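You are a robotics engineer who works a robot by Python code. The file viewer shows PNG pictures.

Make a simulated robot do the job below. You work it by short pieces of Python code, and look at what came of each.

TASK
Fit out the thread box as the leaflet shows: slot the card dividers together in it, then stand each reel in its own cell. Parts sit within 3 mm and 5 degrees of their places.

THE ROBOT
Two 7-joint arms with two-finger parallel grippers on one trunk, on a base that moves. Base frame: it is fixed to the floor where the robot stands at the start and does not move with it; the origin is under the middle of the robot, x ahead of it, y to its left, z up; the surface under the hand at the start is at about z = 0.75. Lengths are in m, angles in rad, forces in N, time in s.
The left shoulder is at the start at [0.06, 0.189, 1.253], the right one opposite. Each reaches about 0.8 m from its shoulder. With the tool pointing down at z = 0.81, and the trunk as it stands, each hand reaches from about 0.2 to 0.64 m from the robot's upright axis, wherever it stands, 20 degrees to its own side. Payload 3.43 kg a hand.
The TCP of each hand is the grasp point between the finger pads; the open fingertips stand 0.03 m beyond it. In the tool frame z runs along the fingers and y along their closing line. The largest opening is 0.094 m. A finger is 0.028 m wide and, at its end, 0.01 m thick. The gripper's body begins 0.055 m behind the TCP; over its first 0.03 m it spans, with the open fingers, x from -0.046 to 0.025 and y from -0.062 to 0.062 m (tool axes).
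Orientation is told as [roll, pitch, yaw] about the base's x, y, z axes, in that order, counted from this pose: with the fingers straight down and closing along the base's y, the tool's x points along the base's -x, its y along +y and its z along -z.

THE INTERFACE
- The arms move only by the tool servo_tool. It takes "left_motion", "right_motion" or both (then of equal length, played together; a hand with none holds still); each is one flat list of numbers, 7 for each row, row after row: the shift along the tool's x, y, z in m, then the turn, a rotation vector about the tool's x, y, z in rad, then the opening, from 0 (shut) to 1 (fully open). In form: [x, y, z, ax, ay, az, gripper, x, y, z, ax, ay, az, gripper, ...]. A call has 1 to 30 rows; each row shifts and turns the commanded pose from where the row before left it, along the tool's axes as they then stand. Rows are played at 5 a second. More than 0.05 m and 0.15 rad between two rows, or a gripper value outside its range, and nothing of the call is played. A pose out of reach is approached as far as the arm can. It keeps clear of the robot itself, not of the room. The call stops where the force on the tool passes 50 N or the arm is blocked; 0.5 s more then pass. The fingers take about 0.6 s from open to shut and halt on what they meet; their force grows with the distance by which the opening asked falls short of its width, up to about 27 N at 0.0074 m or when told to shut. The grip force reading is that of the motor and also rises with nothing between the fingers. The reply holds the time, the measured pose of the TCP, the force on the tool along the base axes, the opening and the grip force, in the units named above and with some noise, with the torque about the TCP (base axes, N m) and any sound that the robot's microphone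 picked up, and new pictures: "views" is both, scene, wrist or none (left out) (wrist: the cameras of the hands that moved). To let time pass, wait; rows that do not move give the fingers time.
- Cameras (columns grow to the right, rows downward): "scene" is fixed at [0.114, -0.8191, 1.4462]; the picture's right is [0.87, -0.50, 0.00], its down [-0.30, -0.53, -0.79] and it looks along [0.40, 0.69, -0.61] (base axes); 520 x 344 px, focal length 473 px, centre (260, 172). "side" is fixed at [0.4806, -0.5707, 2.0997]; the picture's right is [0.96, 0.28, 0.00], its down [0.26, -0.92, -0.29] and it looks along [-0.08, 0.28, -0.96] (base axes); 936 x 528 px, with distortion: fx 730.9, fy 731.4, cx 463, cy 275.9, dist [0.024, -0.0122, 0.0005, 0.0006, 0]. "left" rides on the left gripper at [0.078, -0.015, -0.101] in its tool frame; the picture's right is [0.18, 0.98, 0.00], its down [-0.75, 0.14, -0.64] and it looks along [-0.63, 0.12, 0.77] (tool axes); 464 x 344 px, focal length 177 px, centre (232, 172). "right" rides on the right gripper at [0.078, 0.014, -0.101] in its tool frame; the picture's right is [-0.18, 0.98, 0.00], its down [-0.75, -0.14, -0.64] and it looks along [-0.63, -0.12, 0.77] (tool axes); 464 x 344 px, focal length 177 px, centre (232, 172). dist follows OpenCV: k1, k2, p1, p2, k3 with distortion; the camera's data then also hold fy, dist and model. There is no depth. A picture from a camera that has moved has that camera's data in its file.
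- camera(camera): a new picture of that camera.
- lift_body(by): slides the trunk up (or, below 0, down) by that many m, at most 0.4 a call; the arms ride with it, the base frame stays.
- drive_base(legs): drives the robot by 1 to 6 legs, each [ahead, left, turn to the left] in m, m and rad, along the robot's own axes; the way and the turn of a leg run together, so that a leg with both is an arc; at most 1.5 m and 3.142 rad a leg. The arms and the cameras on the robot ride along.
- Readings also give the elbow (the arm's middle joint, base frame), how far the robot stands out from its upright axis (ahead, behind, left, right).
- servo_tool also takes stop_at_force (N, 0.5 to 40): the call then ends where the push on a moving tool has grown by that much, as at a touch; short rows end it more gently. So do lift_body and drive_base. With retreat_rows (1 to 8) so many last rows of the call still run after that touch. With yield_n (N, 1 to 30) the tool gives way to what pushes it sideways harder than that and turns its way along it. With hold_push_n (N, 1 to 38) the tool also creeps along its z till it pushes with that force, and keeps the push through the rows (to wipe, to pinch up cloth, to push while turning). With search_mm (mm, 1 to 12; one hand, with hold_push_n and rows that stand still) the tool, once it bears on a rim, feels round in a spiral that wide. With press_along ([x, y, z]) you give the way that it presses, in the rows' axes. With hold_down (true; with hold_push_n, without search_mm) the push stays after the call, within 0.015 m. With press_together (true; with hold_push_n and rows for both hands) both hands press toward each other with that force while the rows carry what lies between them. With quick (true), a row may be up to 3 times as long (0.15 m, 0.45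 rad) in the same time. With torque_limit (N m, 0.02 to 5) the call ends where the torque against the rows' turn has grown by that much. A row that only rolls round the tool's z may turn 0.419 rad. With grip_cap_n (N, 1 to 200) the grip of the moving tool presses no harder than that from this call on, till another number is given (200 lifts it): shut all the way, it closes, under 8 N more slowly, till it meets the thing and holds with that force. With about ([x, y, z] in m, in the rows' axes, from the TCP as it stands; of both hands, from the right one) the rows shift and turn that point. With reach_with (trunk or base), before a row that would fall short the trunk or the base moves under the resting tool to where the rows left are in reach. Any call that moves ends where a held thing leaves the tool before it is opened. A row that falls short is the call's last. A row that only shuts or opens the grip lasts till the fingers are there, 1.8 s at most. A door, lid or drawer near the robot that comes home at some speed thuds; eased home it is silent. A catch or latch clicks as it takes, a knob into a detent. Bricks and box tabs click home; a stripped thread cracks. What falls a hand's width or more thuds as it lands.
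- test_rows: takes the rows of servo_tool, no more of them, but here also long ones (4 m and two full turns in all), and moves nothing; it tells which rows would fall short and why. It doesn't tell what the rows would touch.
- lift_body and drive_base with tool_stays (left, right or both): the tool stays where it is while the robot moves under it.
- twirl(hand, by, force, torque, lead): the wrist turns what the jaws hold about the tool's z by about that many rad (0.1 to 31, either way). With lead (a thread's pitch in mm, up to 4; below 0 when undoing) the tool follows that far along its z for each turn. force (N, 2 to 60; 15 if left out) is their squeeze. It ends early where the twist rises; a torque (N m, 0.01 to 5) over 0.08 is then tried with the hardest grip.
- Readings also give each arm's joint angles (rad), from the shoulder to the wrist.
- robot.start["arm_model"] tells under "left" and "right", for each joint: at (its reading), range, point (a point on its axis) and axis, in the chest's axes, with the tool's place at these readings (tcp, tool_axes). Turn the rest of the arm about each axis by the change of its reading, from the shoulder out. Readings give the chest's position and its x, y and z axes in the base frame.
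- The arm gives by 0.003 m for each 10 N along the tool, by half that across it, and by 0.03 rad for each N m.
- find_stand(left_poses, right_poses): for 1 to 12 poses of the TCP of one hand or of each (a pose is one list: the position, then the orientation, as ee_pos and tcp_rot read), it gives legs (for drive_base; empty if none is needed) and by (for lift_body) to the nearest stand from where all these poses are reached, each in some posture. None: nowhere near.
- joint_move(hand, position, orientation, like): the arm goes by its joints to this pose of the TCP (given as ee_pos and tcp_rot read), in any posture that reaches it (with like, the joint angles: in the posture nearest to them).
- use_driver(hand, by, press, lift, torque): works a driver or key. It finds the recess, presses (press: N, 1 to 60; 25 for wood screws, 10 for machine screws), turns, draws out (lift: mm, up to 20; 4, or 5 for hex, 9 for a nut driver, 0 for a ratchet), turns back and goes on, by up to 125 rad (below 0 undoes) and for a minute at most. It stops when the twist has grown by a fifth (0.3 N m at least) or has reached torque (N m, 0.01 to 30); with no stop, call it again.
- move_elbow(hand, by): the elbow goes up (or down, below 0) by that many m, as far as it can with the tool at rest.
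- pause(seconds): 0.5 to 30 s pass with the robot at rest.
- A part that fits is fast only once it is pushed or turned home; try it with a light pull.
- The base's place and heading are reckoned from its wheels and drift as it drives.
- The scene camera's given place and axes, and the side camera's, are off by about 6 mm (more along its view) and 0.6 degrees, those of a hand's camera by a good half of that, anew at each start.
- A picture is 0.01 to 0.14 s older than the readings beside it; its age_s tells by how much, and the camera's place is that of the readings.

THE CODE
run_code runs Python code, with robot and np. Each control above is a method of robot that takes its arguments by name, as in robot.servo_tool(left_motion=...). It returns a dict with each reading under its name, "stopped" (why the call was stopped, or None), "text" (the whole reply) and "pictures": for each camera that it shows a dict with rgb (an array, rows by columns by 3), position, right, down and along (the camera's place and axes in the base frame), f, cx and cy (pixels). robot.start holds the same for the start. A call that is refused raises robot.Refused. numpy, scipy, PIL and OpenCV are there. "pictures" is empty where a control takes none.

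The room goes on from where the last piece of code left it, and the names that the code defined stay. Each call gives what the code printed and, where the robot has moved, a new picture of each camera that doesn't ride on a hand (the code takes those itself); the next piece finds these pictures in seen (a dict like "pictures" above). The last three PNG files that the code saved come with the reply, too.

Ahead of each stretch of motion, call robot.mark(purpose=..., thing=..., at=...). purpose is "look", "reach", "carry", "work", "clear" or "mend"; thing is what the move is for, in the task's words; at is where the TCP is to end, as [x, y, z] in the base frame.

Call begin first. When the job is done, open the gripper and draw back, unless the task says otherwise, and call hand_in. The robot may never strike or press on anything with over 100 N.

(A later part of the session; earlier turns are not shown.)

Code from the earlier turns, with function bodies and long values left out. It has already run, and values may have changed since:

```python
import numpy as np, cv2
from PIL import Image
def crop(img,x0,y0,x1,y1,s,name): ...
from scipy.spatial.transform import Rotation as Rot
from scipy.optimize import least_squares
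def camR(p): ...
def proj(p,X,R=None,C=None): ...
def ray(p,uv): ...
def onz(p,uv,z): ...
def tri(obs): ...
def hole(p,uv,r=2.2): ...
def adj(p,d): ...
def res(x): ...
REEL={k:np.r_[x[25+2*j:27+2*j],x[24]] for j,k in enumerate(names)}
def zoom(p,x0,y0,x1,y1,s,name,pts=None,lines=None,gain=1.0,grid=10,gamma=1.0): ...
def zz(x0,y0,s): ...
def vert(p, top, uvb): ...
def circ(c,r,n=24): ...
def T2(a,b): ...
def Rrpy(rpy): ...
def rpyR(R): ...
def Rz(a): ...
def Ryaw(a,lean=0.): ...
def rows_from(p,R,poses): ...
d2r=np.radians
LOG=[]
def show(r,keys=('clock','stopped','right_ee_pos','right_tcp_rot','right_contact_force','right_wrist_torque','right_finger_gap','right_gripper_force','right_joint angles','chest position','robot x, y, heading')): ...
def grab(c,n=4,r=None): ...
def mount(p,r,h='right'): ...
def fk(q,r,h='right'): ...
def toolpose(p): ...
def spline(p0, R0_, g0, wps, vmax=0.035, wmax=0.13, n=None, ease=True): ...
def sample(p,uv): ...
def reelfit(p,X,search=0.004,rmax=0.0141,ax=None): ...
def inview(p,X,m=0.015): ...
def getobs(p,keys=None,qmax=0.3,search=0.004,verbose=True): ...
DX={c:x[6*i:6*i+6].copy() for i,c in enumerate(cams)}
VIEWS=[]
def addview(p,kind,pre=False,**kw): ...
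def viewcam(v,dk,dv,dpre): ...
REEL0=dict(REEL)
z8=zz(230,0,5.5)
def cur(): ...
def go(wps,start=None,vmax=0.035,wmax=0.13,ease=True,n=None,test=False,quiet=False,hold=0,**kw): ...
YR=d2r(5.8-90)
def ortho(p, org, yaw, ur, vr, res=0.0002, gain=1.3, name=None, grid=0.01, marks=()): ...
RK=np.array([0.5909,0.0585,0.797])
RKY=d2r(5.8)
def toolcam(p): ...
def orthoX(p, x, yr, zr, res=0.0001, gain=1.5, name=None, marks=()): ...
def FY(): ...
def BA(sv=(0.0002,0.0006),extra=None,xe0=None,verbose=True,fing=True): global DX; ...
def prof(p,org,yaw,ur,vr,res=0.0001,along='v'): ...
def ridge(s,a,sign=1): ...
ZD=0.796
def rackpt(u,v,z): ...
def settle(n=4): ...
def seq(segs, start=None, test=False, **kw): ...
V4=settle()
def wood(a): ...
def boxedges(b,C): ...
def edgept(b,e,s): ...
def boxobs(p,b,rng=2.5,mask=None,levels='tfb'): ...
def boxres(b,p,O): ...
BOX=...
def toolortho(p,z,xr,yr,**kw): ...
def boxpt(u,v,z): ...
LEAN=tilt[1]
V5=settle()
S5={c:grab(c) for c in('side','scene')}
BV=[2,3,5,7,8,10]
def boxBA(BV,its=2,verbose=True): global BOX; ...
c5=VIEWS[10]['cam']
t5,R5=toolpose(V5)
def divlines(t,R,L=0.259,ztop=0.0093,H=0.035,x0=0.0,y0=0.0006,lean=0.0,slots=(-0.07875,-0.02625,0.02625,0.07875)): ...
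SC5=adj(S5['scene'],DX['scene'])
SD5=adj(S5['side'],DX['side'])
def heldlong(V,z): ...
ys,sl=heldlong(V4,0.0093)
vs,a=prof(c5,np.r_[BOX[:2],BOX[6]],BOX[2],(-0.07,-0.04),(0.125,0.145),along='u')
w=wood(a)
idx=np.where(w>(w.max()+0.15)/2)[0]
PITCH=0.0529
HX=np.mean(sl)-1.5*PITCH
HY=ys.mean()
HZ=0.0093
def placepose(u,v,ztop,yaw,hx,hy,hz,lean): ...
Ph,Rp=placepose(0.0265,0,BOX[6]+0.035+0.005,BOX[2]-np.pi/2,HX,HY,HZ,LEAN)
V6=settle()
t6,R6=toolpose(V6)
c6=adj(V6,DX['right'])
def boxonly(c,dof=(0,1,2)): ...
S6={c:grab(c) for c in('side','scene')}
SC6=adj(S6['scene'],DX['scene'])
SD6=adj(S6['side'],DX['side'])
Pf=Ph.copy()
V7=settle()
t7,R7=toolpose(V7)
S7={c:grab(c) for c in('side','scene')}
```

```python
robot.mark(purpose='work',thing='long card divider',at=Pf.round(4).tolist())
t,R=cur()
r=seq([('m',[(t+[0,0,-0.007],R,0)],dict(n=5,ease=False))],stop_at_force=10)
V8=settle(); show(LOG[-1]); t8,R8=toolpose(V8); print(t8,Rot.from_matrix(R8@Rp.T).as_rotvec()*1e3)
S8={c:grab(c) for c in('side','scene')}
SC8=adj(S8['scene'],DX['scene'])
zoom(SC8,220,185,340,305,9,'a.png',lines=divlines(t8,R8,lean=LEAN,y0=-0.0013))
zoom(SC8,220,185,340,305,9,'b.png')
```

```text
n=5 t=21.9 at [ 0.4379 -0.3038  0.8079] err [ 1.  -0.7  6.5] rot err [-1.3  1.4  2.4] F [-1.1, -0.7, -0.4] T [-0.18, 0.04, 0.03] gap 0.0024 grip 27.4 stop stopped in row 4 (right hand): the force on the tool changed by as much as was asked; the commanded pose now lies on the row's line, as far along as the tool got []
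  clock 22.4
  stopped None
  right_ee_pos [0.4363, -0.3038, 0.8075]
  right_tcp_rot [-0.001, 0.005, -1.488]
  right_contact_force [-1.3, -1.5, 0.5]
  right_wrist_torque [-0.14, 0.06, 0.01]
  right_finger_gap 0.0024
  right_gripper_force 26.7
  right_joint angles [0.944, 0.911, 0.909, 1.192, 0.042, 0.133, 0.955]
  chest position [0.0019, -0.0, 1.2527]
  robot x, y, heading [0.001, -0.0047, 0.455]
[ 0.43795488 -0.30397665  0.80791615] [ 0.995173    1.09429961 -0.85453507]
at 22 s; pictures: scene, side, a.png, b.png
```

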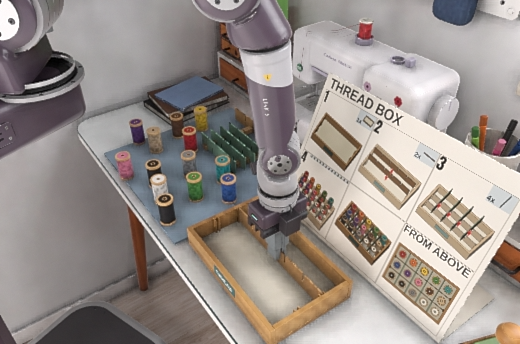

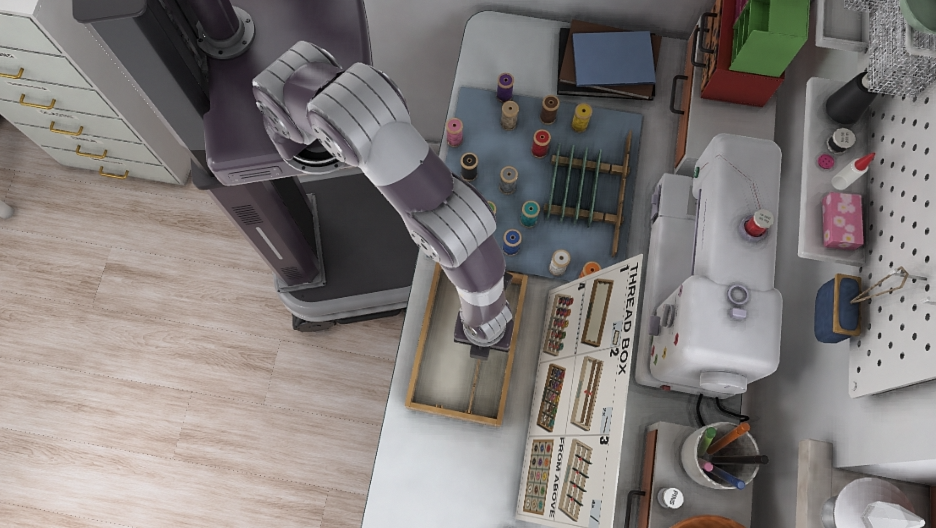

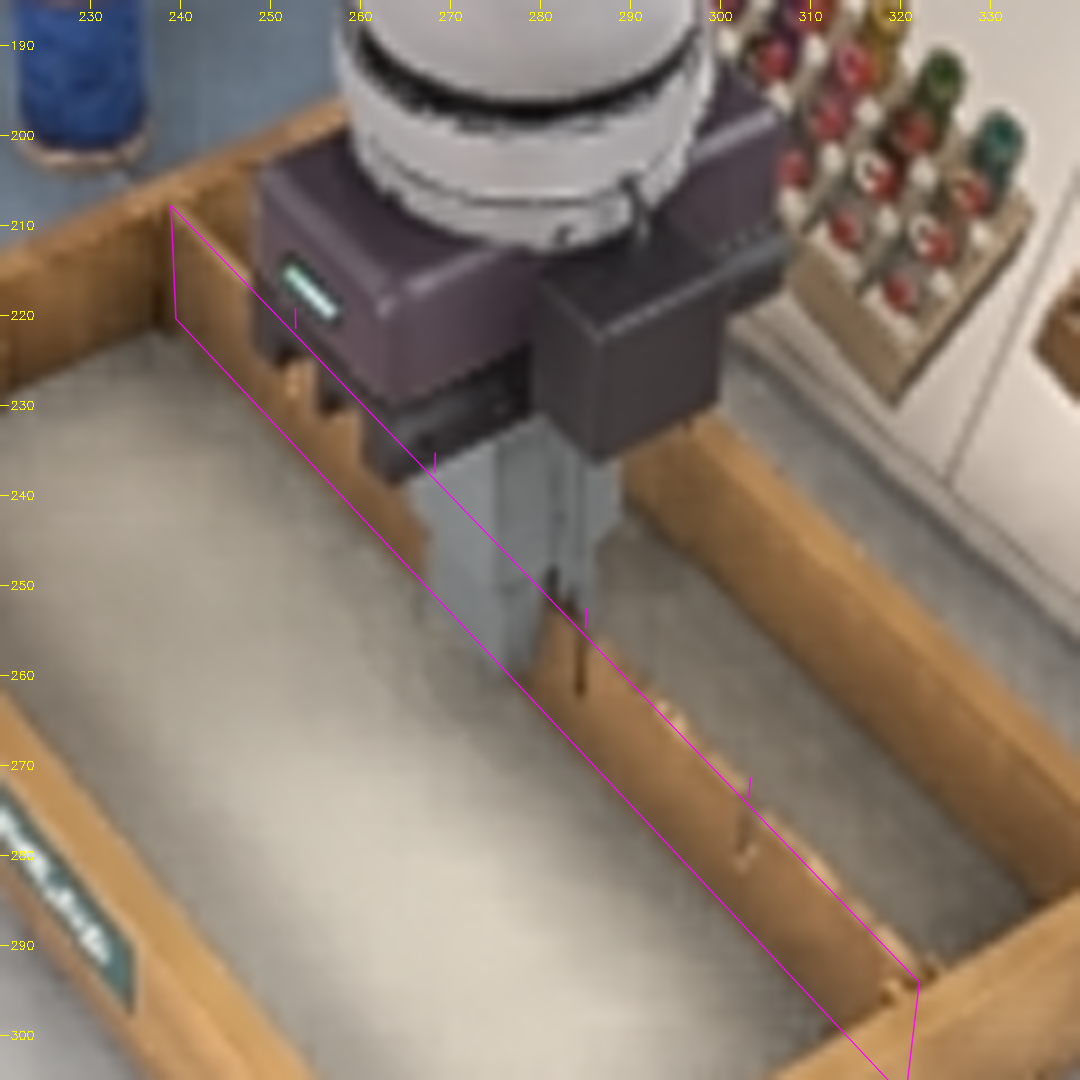

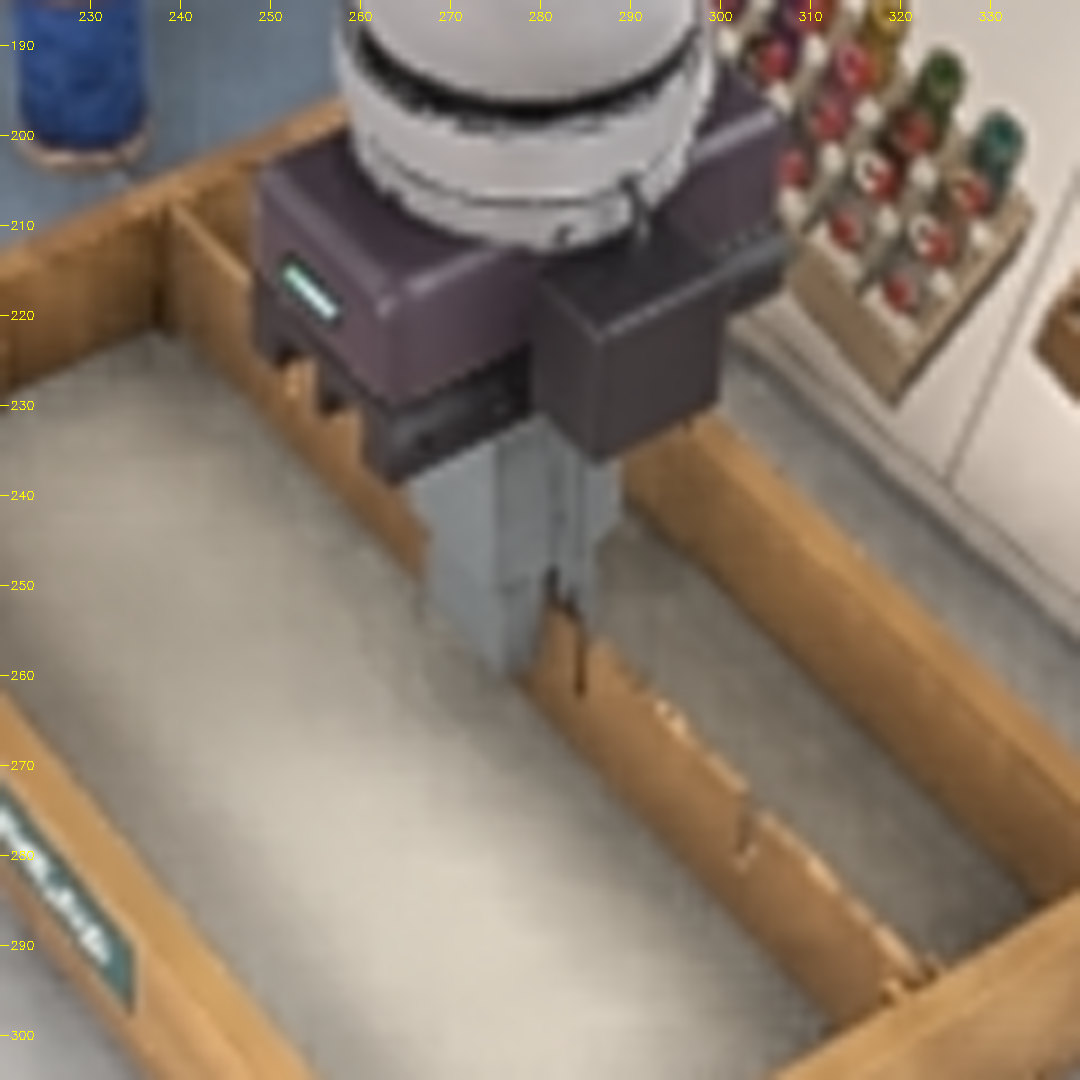

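```python
ZF=t8[2]-0.0093-0.035; ZDB=t8[2]-0.0093; print('floor',ZF,'divider top',ZDB)
# L2's place from the close view
c4=adj(V4,DX['right'])
print([np.round(ridge(*prof(c4,np.r_[RK[:2],ZD],RKY,(0.02,0.036),vr)),5) for vr in[(-0.015,0.0),(0.0,0.02),(0.035,0.05),(0.055,0.07)]])
print([np.round(ridge(*prof(VIEWS[9]['cam'],np.r_[RK[:2],ZD],RKY,(u0-0.008,u0+0.008),(0.02,0.06) if u0<0 else (0.035,0.07)))[0]*1e3,1) for u0 in (-0.106,-0.079,-0.052,-0.0255,0.001,0.028)])
vs,a=prof(c4,np.r_[RK[:2],ZD],RKY,(0.0272,0.0285),(0.07,0.09),along='u'); g=a.mean(1); idx=np.where(g<0.7*np.median(g[:30])+0.3*g.min())[0]; print(vs[idx[0]],vs[idx[-1]])
```

```text
floor 0.7636161544868474 divider top 0.7986161544868474
[array([0.0286 , 0.00307]), array([0.02845, 0.00306]), array([0.02835, 0.0031 ]), array([0.02827, 0.00306])]
[np.float64(-107.2), np.float64(-80.4), np.float64(-53.5), np.float64(-26.6), np.float64(0.3), np.float64(27.2)]
0.0767000000000002 0.08990000000000058
at 22 s; pictures: none, as the robot has not moved
```

```python
t,R=cur(); Rg=Ryaw(YR); G=rackpt(0.028,0.001,ZD+0.010)-Rg@np.array([0,FY(),0])
robot.mark(purpose='clear',thing='long card divider',at=(t+[0,0,0.04]).round(4).tolist())
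r=seq([('g',0.16),('m',[(t+[0,0,0.036],R,0.16)],dict(n=2,ease=False))])
robot.mark(purpose='reach',thing='second long card divider',at=G.round(4).tolist())
r=seq([('m',[(np.array([0.445,-0.26,0.878]),Rg,0.16),(np.array([0.485,-0.10,0.89]),Rg,0.16),(np.array([0.585,0.035,0.882]),Rg,0.16),(G+[0,0,0.05],Rg,0.16),(G+[0,0,0.032],Rg,0.16)],dict(vmax=0.04))],test=True)
V9=settle(); c9=adj(V9,DX['right']); t9,R9=toolpose(V9)
for u0 in (-0.106,-0.079,-0.052,-0.0255,0.028):
    print(u0,[np.round(ridge(*prof(c9,np.r_[RK[:2],ZD],RKY,(u0-0.008,u0+0.008),vr))[0]*1e3,1) for vr in[(0.012,0.024),(0.035,0.05),(0.055,0.07)]])
ortho(c9,np.r_[RK[:2],ZD],RKY,(-0.125,0.045),(-0.09,0.10),name='a.png',gain=1.4)
S9=grab('side'); zoom(adj(S9,DX['side']),395,250,540,435,6,'b.png',gain=1.3)
```

```text
n=3 t=23.7 at [ 0.439  -0.3028  0.844 ] err [1.  1.2 0.1] rot err [-1.5 -2.3 -0.3] F [-0.2, 0.1, 0.6] T [0.01, -0.03, 0.01] gap 0.0152 grip 0.0 stop None []
n=13 t=27.3 at [0.6185 0.0618 0.8382] err [ 0.  -0.5  0.2] rot err [ 5.   1.  -3.1] F [-1.2, 0.3, 0.7] T [-0.03, 0.01, 0.0] gap 0.0152 grip 0.1 stop None []
-0.106 [np.float64(-105.4), np.float64(nan), np.float64(-106.0)]
-0.079 [np.float64(-78.8), np.float64(-79.0), np.float64(-79.2)]
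-0.052 [np.float64(-52.0), np.float64(-52.2), np.float64(-52.3)]
-0.0255 [np.float64(-25.2), np.float64(-25.4), np.float64(-25.5)]
0.028 [np.float64(28.5), np.float64(28.3), np.float64(28.2)]
at 28 s; pictures: scene, side, a.png, b.png
```

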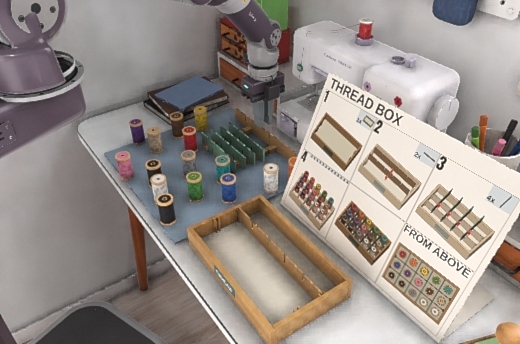

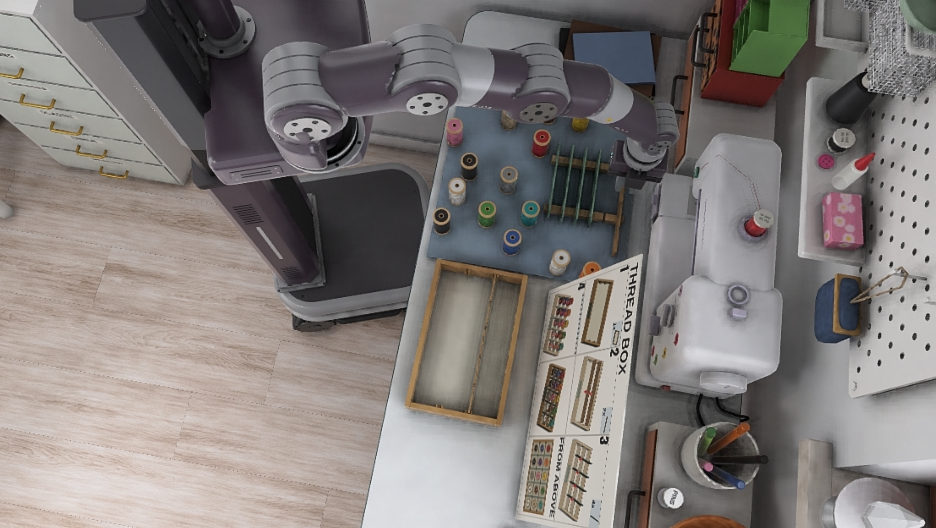

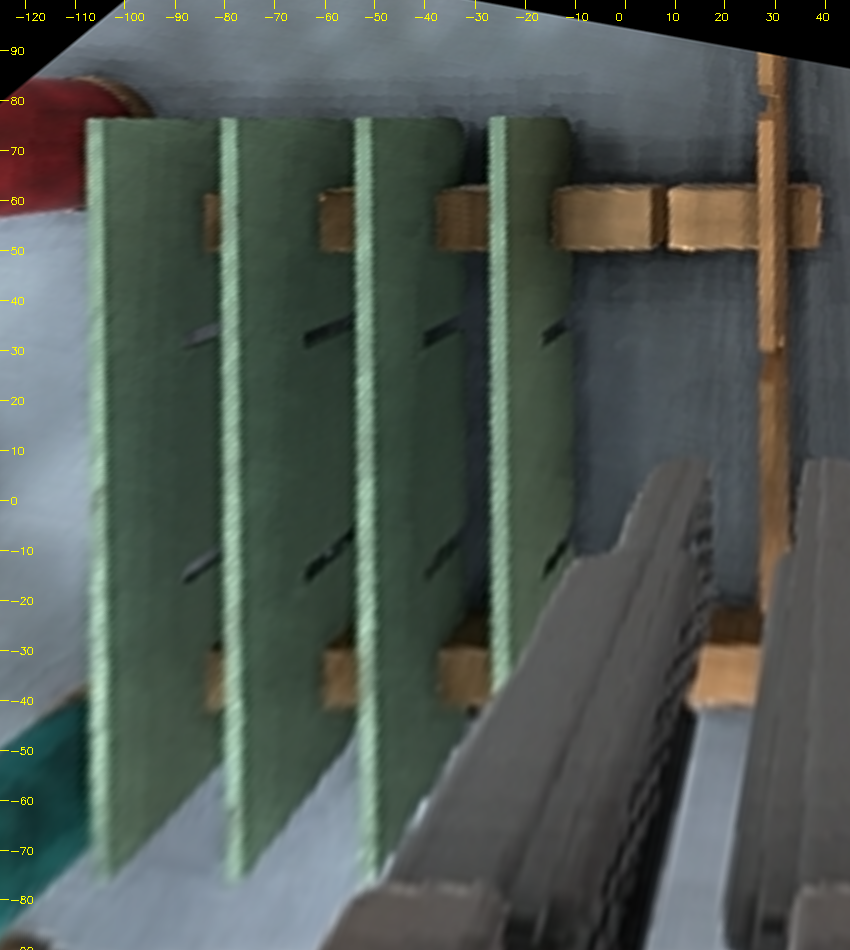

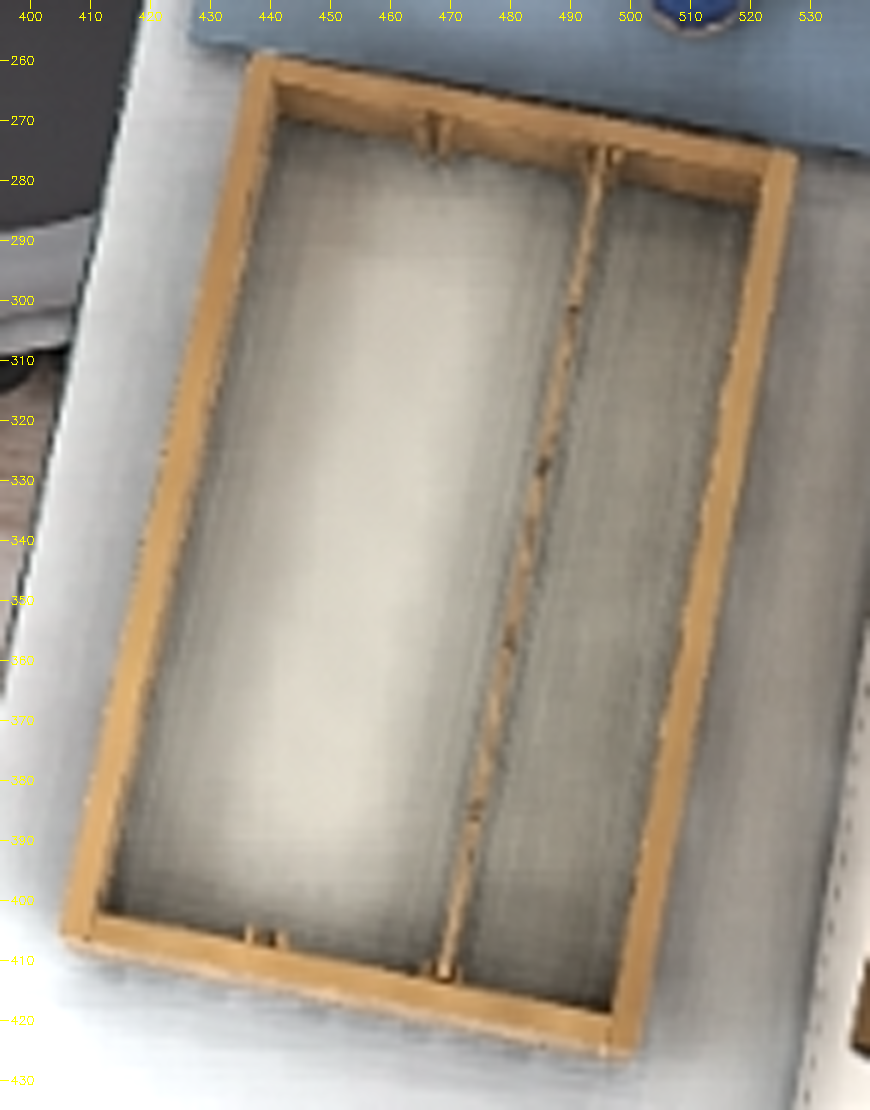

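```python
YR2=d2r(6.1-90); Rg=Ryaw(YR2); G=rackpt(0.0286,0.0,ZD+0.010)-Rg@np.array([0,FY(),0])
robot.mark(purpose='reach',thing='second long card divider',at=G.round(4).tolist())
r=seq([('m',[(G,Rg,0.14)],dict(vmax=0.016)),('h',1),('g',0.0)],test=True)
V10=settle(); t10,R10=toolpose(V10); HZ=t10[2]-ZD
ys,sl=heldlong(V10,HZ); print(HZ,ys*1e3,sl,np.mean(sl))
LEAN=Rot.from_matrix(Ryaw(rpyR(R10)[2]).T@R10).as_rotvec()[1]; print(LEAN)
q,a=toolortho(V10,HZ,(0.0,0.095),(-0.02,0.02),res=0.0001,grid=0.005,gain=1.3)
q,b=toolortho(V4,0.0093,(0.0,0.095),(-0.02,0.02),res=0.0001,grid=0.005,gain=1.3)
Image.fromarray(np.hstack([a,b])).save('a.png')
```

```text
n=6 t=29.8 at [0.618  0.0606 0.8058] err [-1.2 -0.7 -0.2] rot err [-4.5  2.6 -0.3] F [0.7, 0.1, -0.6] T [0.05, 0.0, -0.05] gap 0.0024 grip 27.0 stop None []
0.009773850023866437 [0.2128678  0.13238125 0.06756027] (np.float64(0.0767000000000002), np.float64(0.0835000000000004)) 0.0801000000000003
-0.004233308177337907
at 30 s; pictures: scene, side, a.png
```

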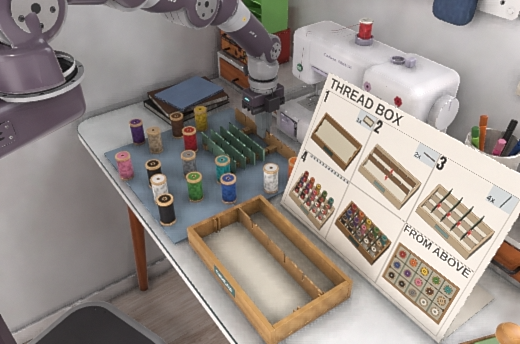

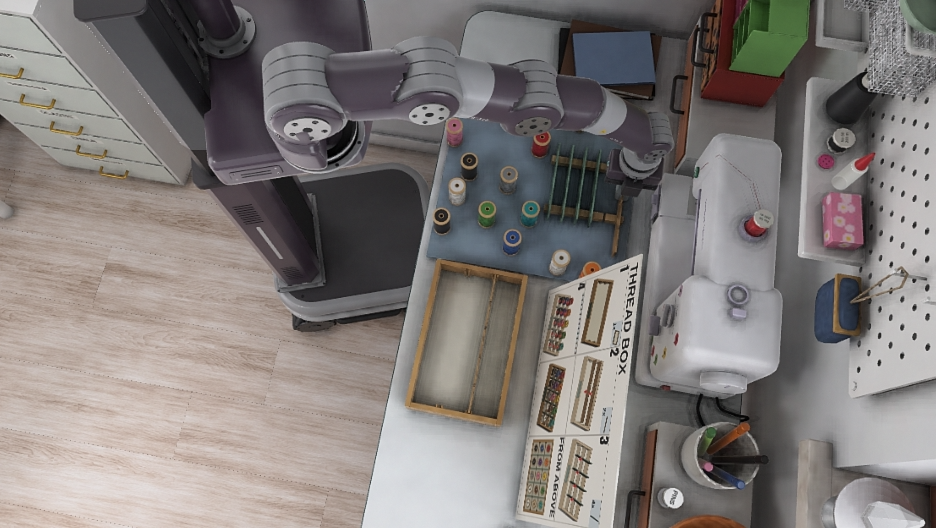

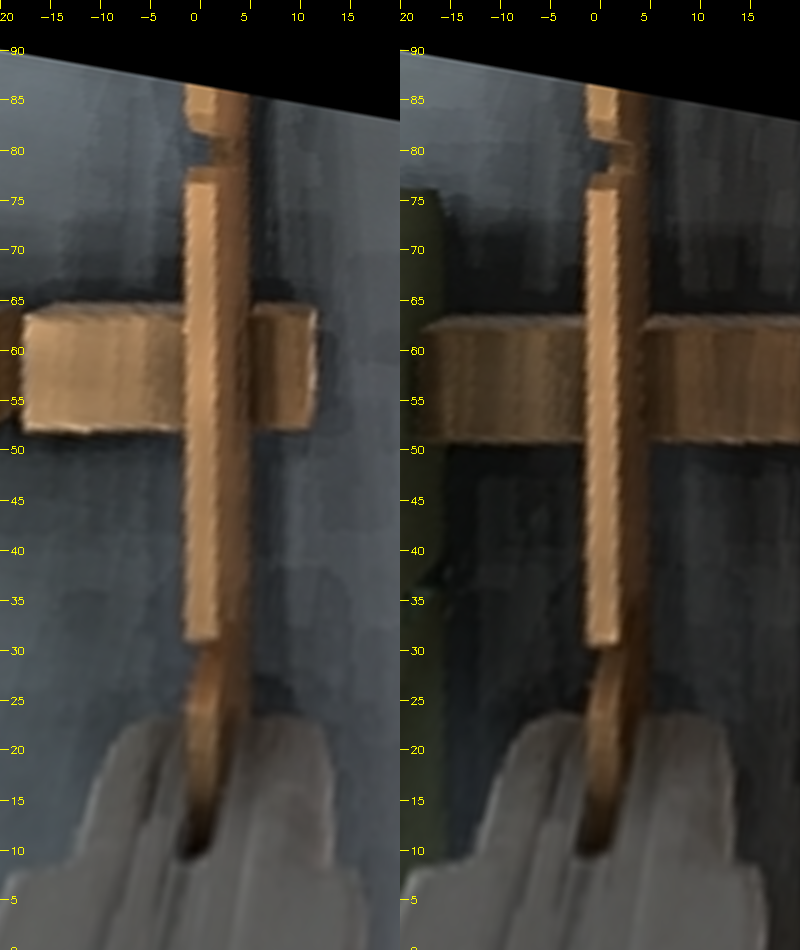

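```python
print('box shift seen from side',boxonly(adj(S9,DX['side'])),boxonly(VIEWS[2]['cam']))
HX=0.0006;HY=0.0003
Ph,Rp=placepose(-0.0265,0,BOX[6]+0.035+0.005,BOX[2]-np.pi/2,HX,HY,HZ,LEAN)
robot.mark(purpose='carry',thing='second long card divider',at=np.r_[Ph[:2],ZDB+HZ].round(4).tolist())
r=seq([('m',[(t10+[0,0,0.025],R10,0),(t10+[-0.003,0,0.055],R10,0),(np.array([0.565,0.054,0.888]),R10,0),(np.array([0.455,-0.02,0.893]),Rp,0),(boxpt(-0.02,0.13,0.889),Rp,0),(Ph+[-0.002,0.02,0.028],Rp,0),(Ph+[0,0,0.010],Rp,0)],dict(vmax=0.034)),('m',[(Ph,Rp,0)],dict(n=2,ease=False))],test=True)
V11=settle(); t11,R11=toolpose(V11); print((t11-Ph)*1e3,Rot.from_matrix(R11@Rp.T).as_rotvec()*1e3)
c11=adj(V11,DX['right']); print(boxonly(c11))
S={c:grab(c) for c in('side','scene')}
zoom(adj(S['scene'],DX['scene']),195,195,315,325,8,'a.png')
zoom(adj(S['side'],DX['side']),415,330,485,430,10,'b.png',gain=1.3)
q,a=toolortho(V11,HZ,(0.0,0.095),(-0.02,0.02),res=0.0001,grid=0.005,gain=1.1,name='c.png')
```

```text
box shift seen from side (array([0.03, 0.01, 1.13]), {(1, -1, 'in'): 21, (1, 1, 'out'): 33, (0, -1, 'out'): 60, (0, 1, 'out'): 59}) (array([ 0.01, -0.03,  0.87]), {(1, -1, 'in'): 22, (1, 1, 'out'): 35, (0, -1, 'out'): 60, (0, 1, 'out'): 55})
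n=20 t=35.4 at [ 0.3851 -0.3074  0.8455] err [ 0.6  0.8 -1.2] rot err [1.7 2.8 5.9] F [0.7, 0.5, 0.8] T [0.04, 0.06, 0.03] gap 0.0024 grip 27.3 stop None []
[ 0.62622948  0.32263137 -1.43000536] [1.89303842 2.82911055 5.56718027]
(array([-0.42, -0.04,  0.01]), {(0, -1, 'out'): 44, (0, 1, 'out'): 36})
at 36 s; pictures: scene, side, a.png, b.png, c.png
```

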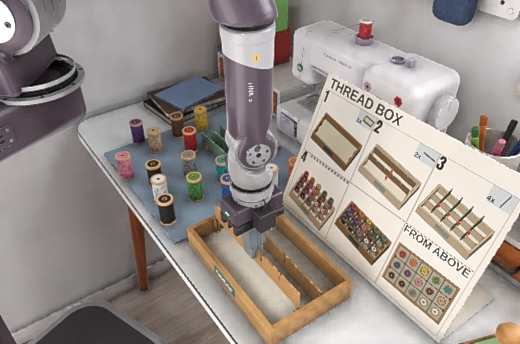

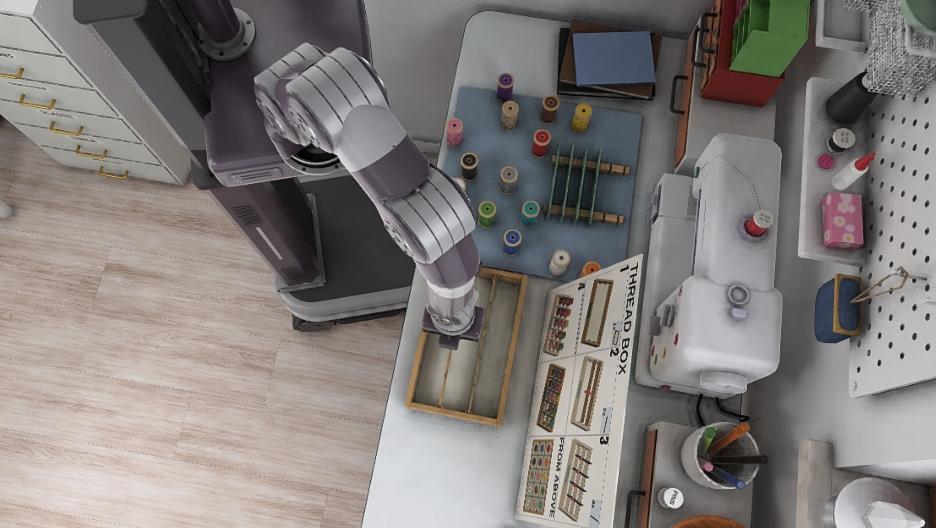

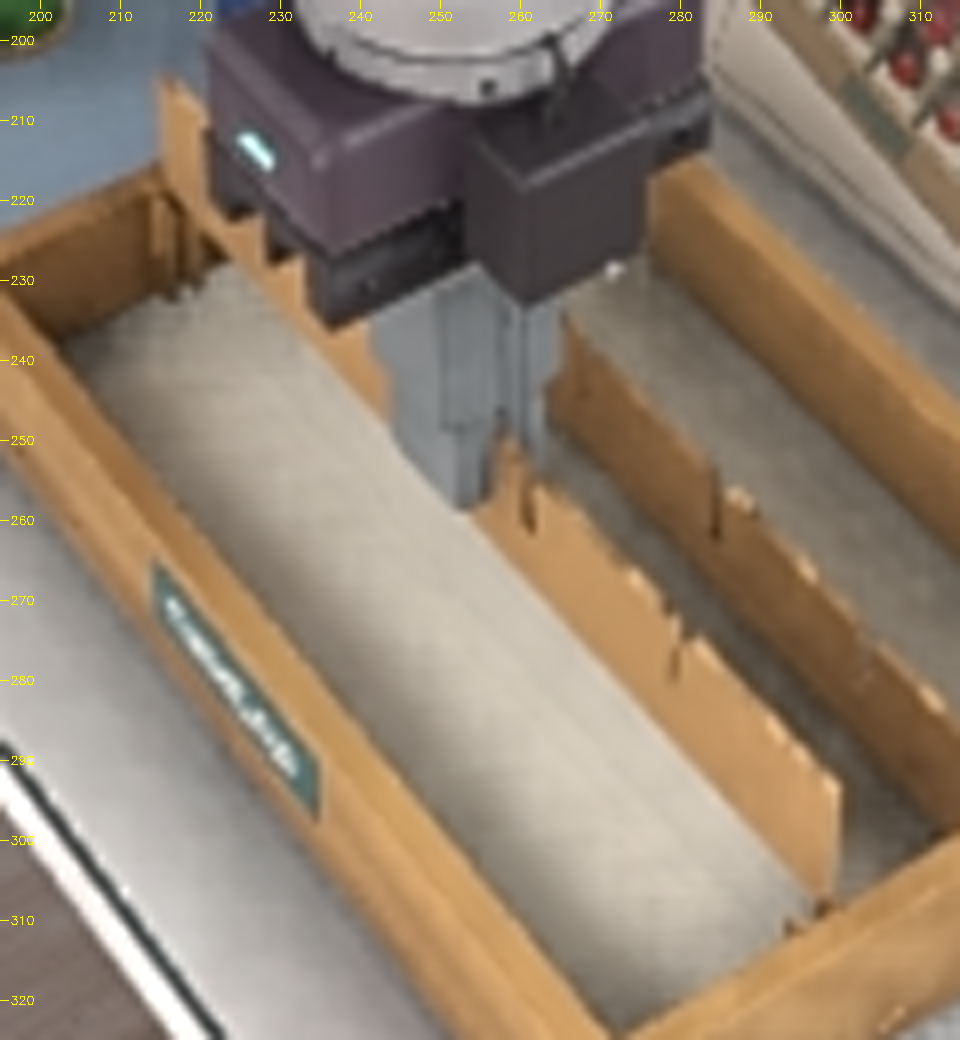

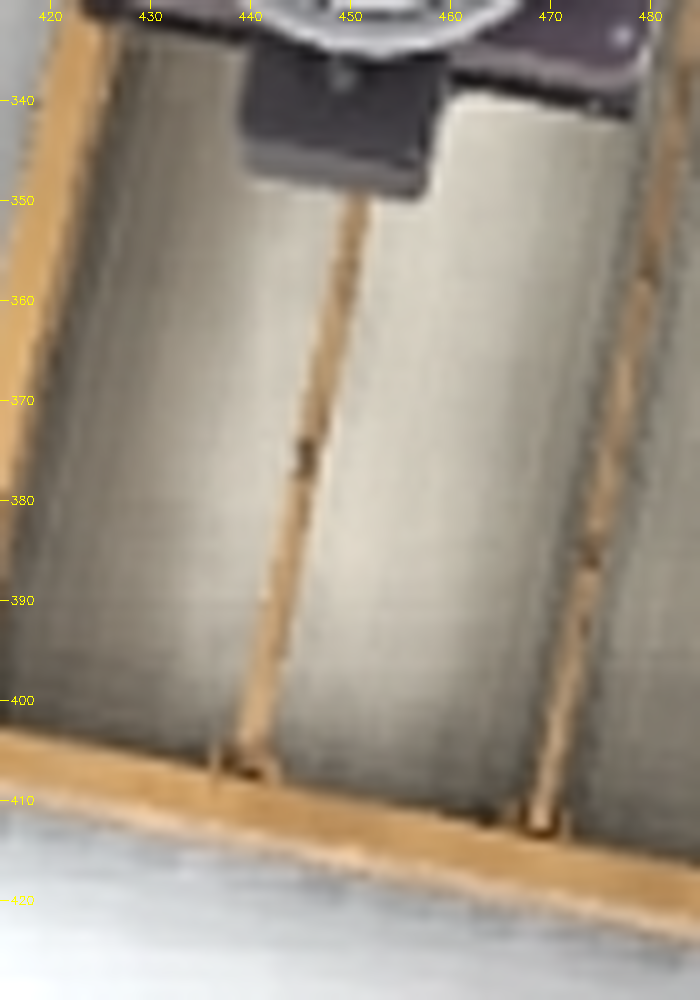

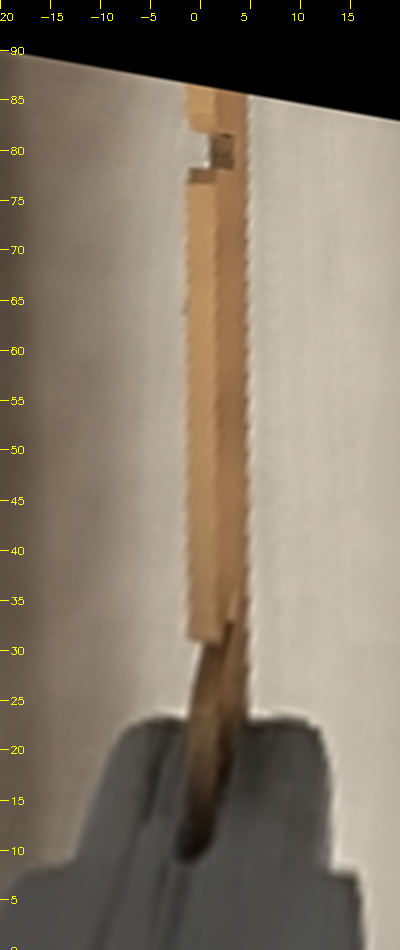

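```python
Pf=np.r_[Ph[:2],ZDB+HZ]; t,R=cur()
robot.mark(purpose='carry',thing='second long card divider',at=Pf.round(4).tolist())
top=np.r_[Ph[:2],t[2]-0.001]
r=seq([('m',[(top,Rp,0)],dict(n=1)),('m',[(top+[0,0,-0.009],Rp,0)],dict(n=3,ease=False)),('m',[(Pf+[0,0,0.003],Rp,0)],dict(n=5,ease=False)),('m',[(Pf+[0,0,-0.005],Rp,0)],dict(n=4,ease=False))],stop_at_force=6)
t,R=cur(); print('top of divider',t[2]-HZ)
S={c:grab(c) for c in('side','scene')}
zoom(adj(S['scene'],DX['scene']),195,195,315,325,8,'a.png')
zoom(adj(S['side'],DX['side']),415,330,485,430,10,'b.png',gain=1.3)
```

```text
n=13 t=39.1 at [ 0.3846 -0.3089  0.8077] err [ 0.2 -0.8  4.3] rot err [ 0.3 -4.4 -2.8] F [0.3, -1.0, 0.0] T [0.05, -0.02, 0.03] gap 0.0024 grip 27.8 stop stopped in row 13 (right hand): the force on the tool changed by as much as was asked; the commanded pose now lies on the row's line, as far along as the tool got []
top of divider 0.7979020750951665
at 39 s; pictures: scene, side, a.png, b.png
```

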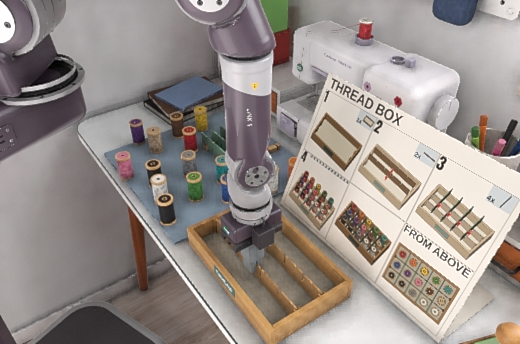

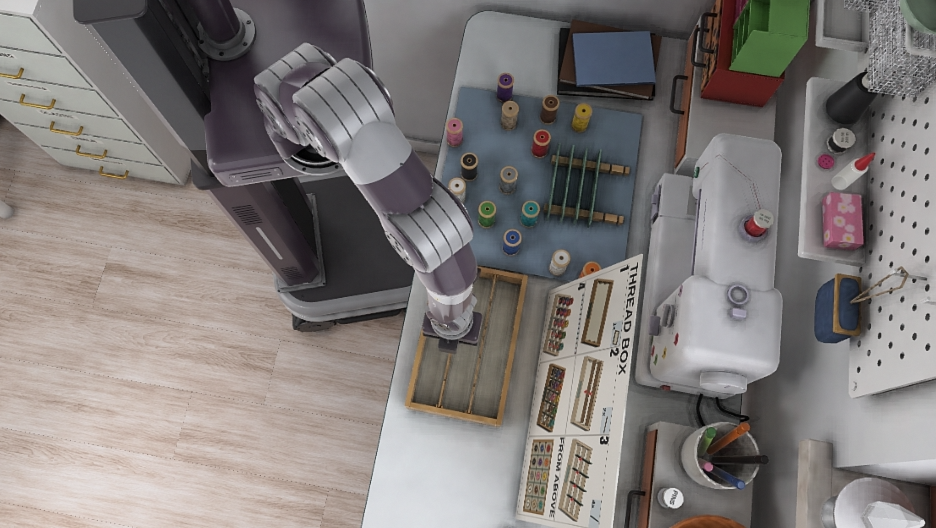

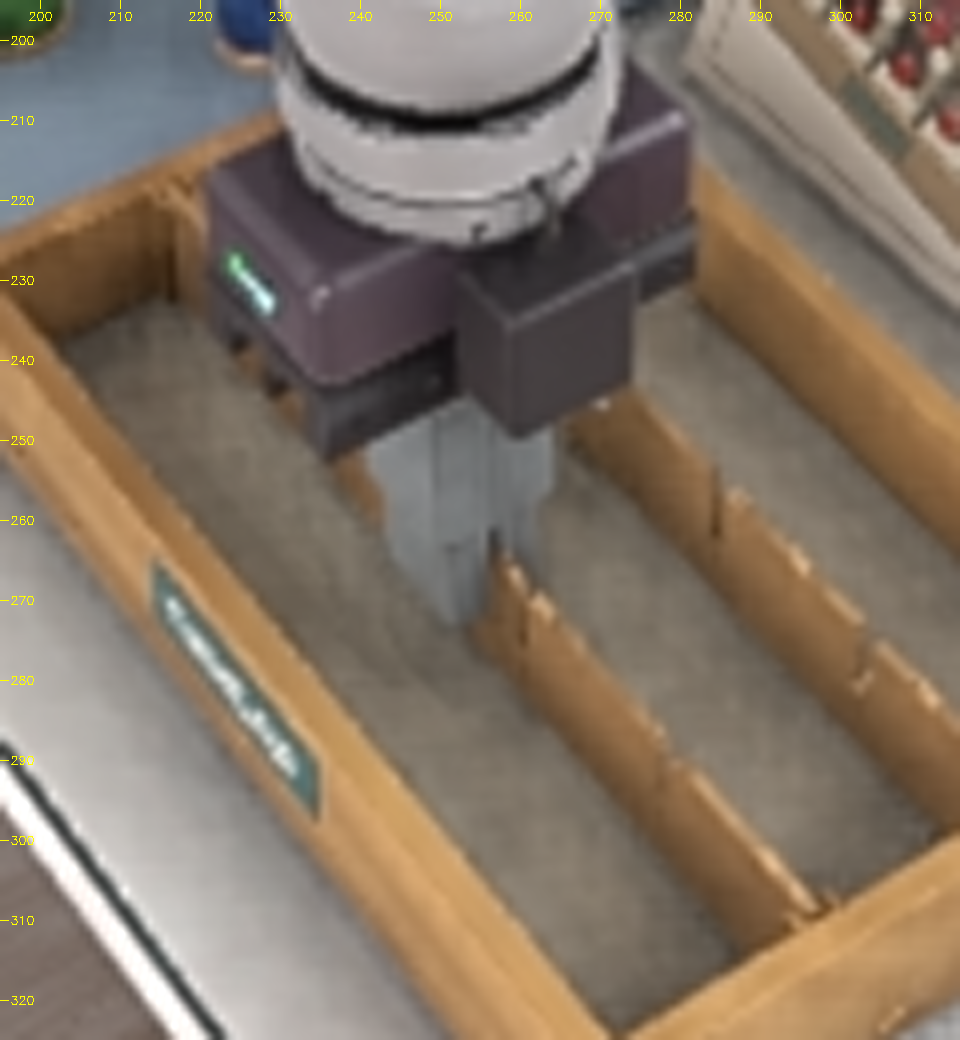

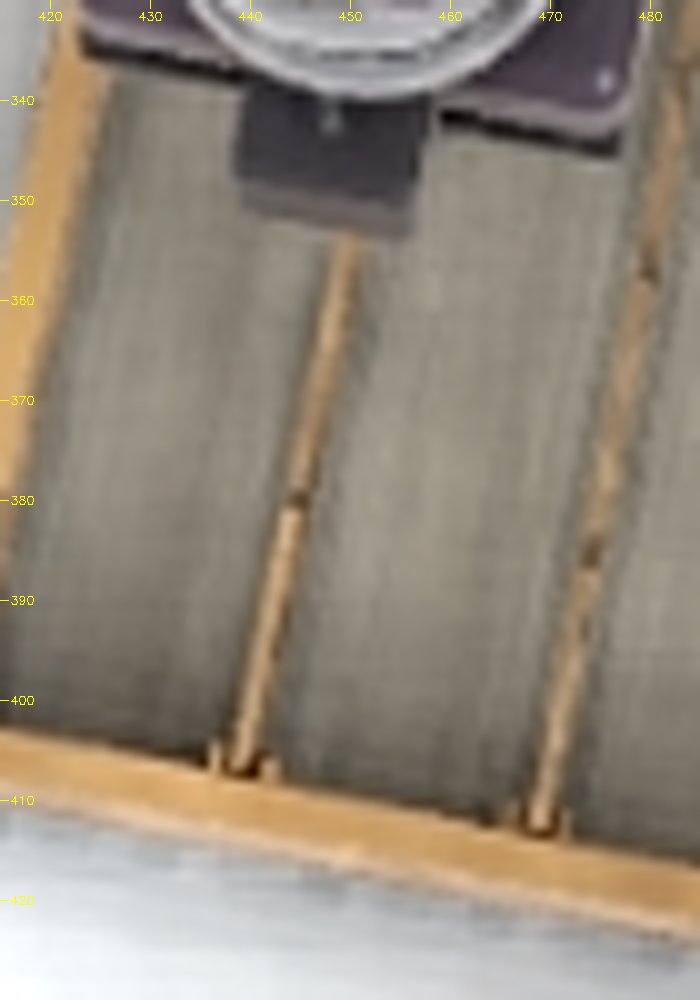

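```python
t,R=cur(); Rg=Ryaw(YR2); G=rackpt(-0.0254,0.0,ZD+0.010)-Rg@np.array([0,FY(),0])
robot.mark(purpose='clear',thing='second long card divider',at=(t+[0,0,0.04]).round(4).tolist())
r=seq([('g',0.16),('m',[(t+[0,0,0.038],R,0.16)],dict(n=2,ease=False))])
V12=settle(); c12=adj(V12,DX['right'])
robot.mark(purpose='reach',thing='short card divider',at=G.round(4).tolist())
r=seq([('m',[(np.array([0.405,-0.25,0.878]),Rg,0.16),(np.array([0.47,-0.09,0.885]),Rg,0.16),(G+[-0.02,-0.025,0.068],Rg,0.16),(G+[0,0,0.048],Rg,0.16),(G+[0,0,0.032],Rg,0.16)],dict(vmax=0.04))],test=True)
V13=settle(); c13=adj(V13,DX['right'])
for u0 in (-0.106,-0.079,-0.052,-0.0255):
    print(u0,[np.round(ridge(*prof(c13,np.r_[RK[:2],ZD],RKY,(u0-0.008,u0+0.008),vr))[0]*1e3,1) for vr in[(0.012,0.024),(0.035,0.05),(0.055,0.07)]])
ortho(c13,np.r_[RK[:2],ZD],RKY,(-0.125,0.01),(-0.09,0.10),name='a.png',gain=1.4)
ortho(c12,np.r_[BOX[:2],ZDB],BOX[2],(-0.09,0.09),(-0.135,0.10),name='b.png',gain=1.2)
S13=grab('side'); ortho(adj(S13,DX['side']),np.r_[BOX[:2],ZDB],BOX[2],(-0.095,0.095),(-0.145,0.145),res=0.00025,name='c.png',gain=1.3)
```

```text
n=3 t=40.2 at [ 0.385  -0.3095  0.845 ] err [ 0.3 -0.5 -0.7] rot err [-0.3  0.4  0.8] F [-0.2, 0.4, 0.0] T [0.0, -0.02, 0.02] gap 0.0151 grip 0.1 stop None []
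n=13 t=44.5 at [0.5657 0.0565 0.8379] err [ 0.2  0.6 -0.1] rot err [ 0.7 -1.3 -0.2] F [-0.3, -0.4, 1.1] T [-0.01, 0.02, 0.01] gap 0.0151 grip 0.1 stop None []
-0.106 [np.float64(-106.0), np.float64(-106.3), np.float64(-106.5)]
-0.079 [np.float64(-79.5), np.float64(-79.6), np.float64(-79.7)]
-0.052 [np.float64(-52.7), np.float64(-52.8), np.float64(-52.9)]
-0.0255 [np.float64(-25.8), np.float64(-26.0), np.float64(-26.1)]
at 45 s; pictures: scene, side, a.png, b.png, c.png
```

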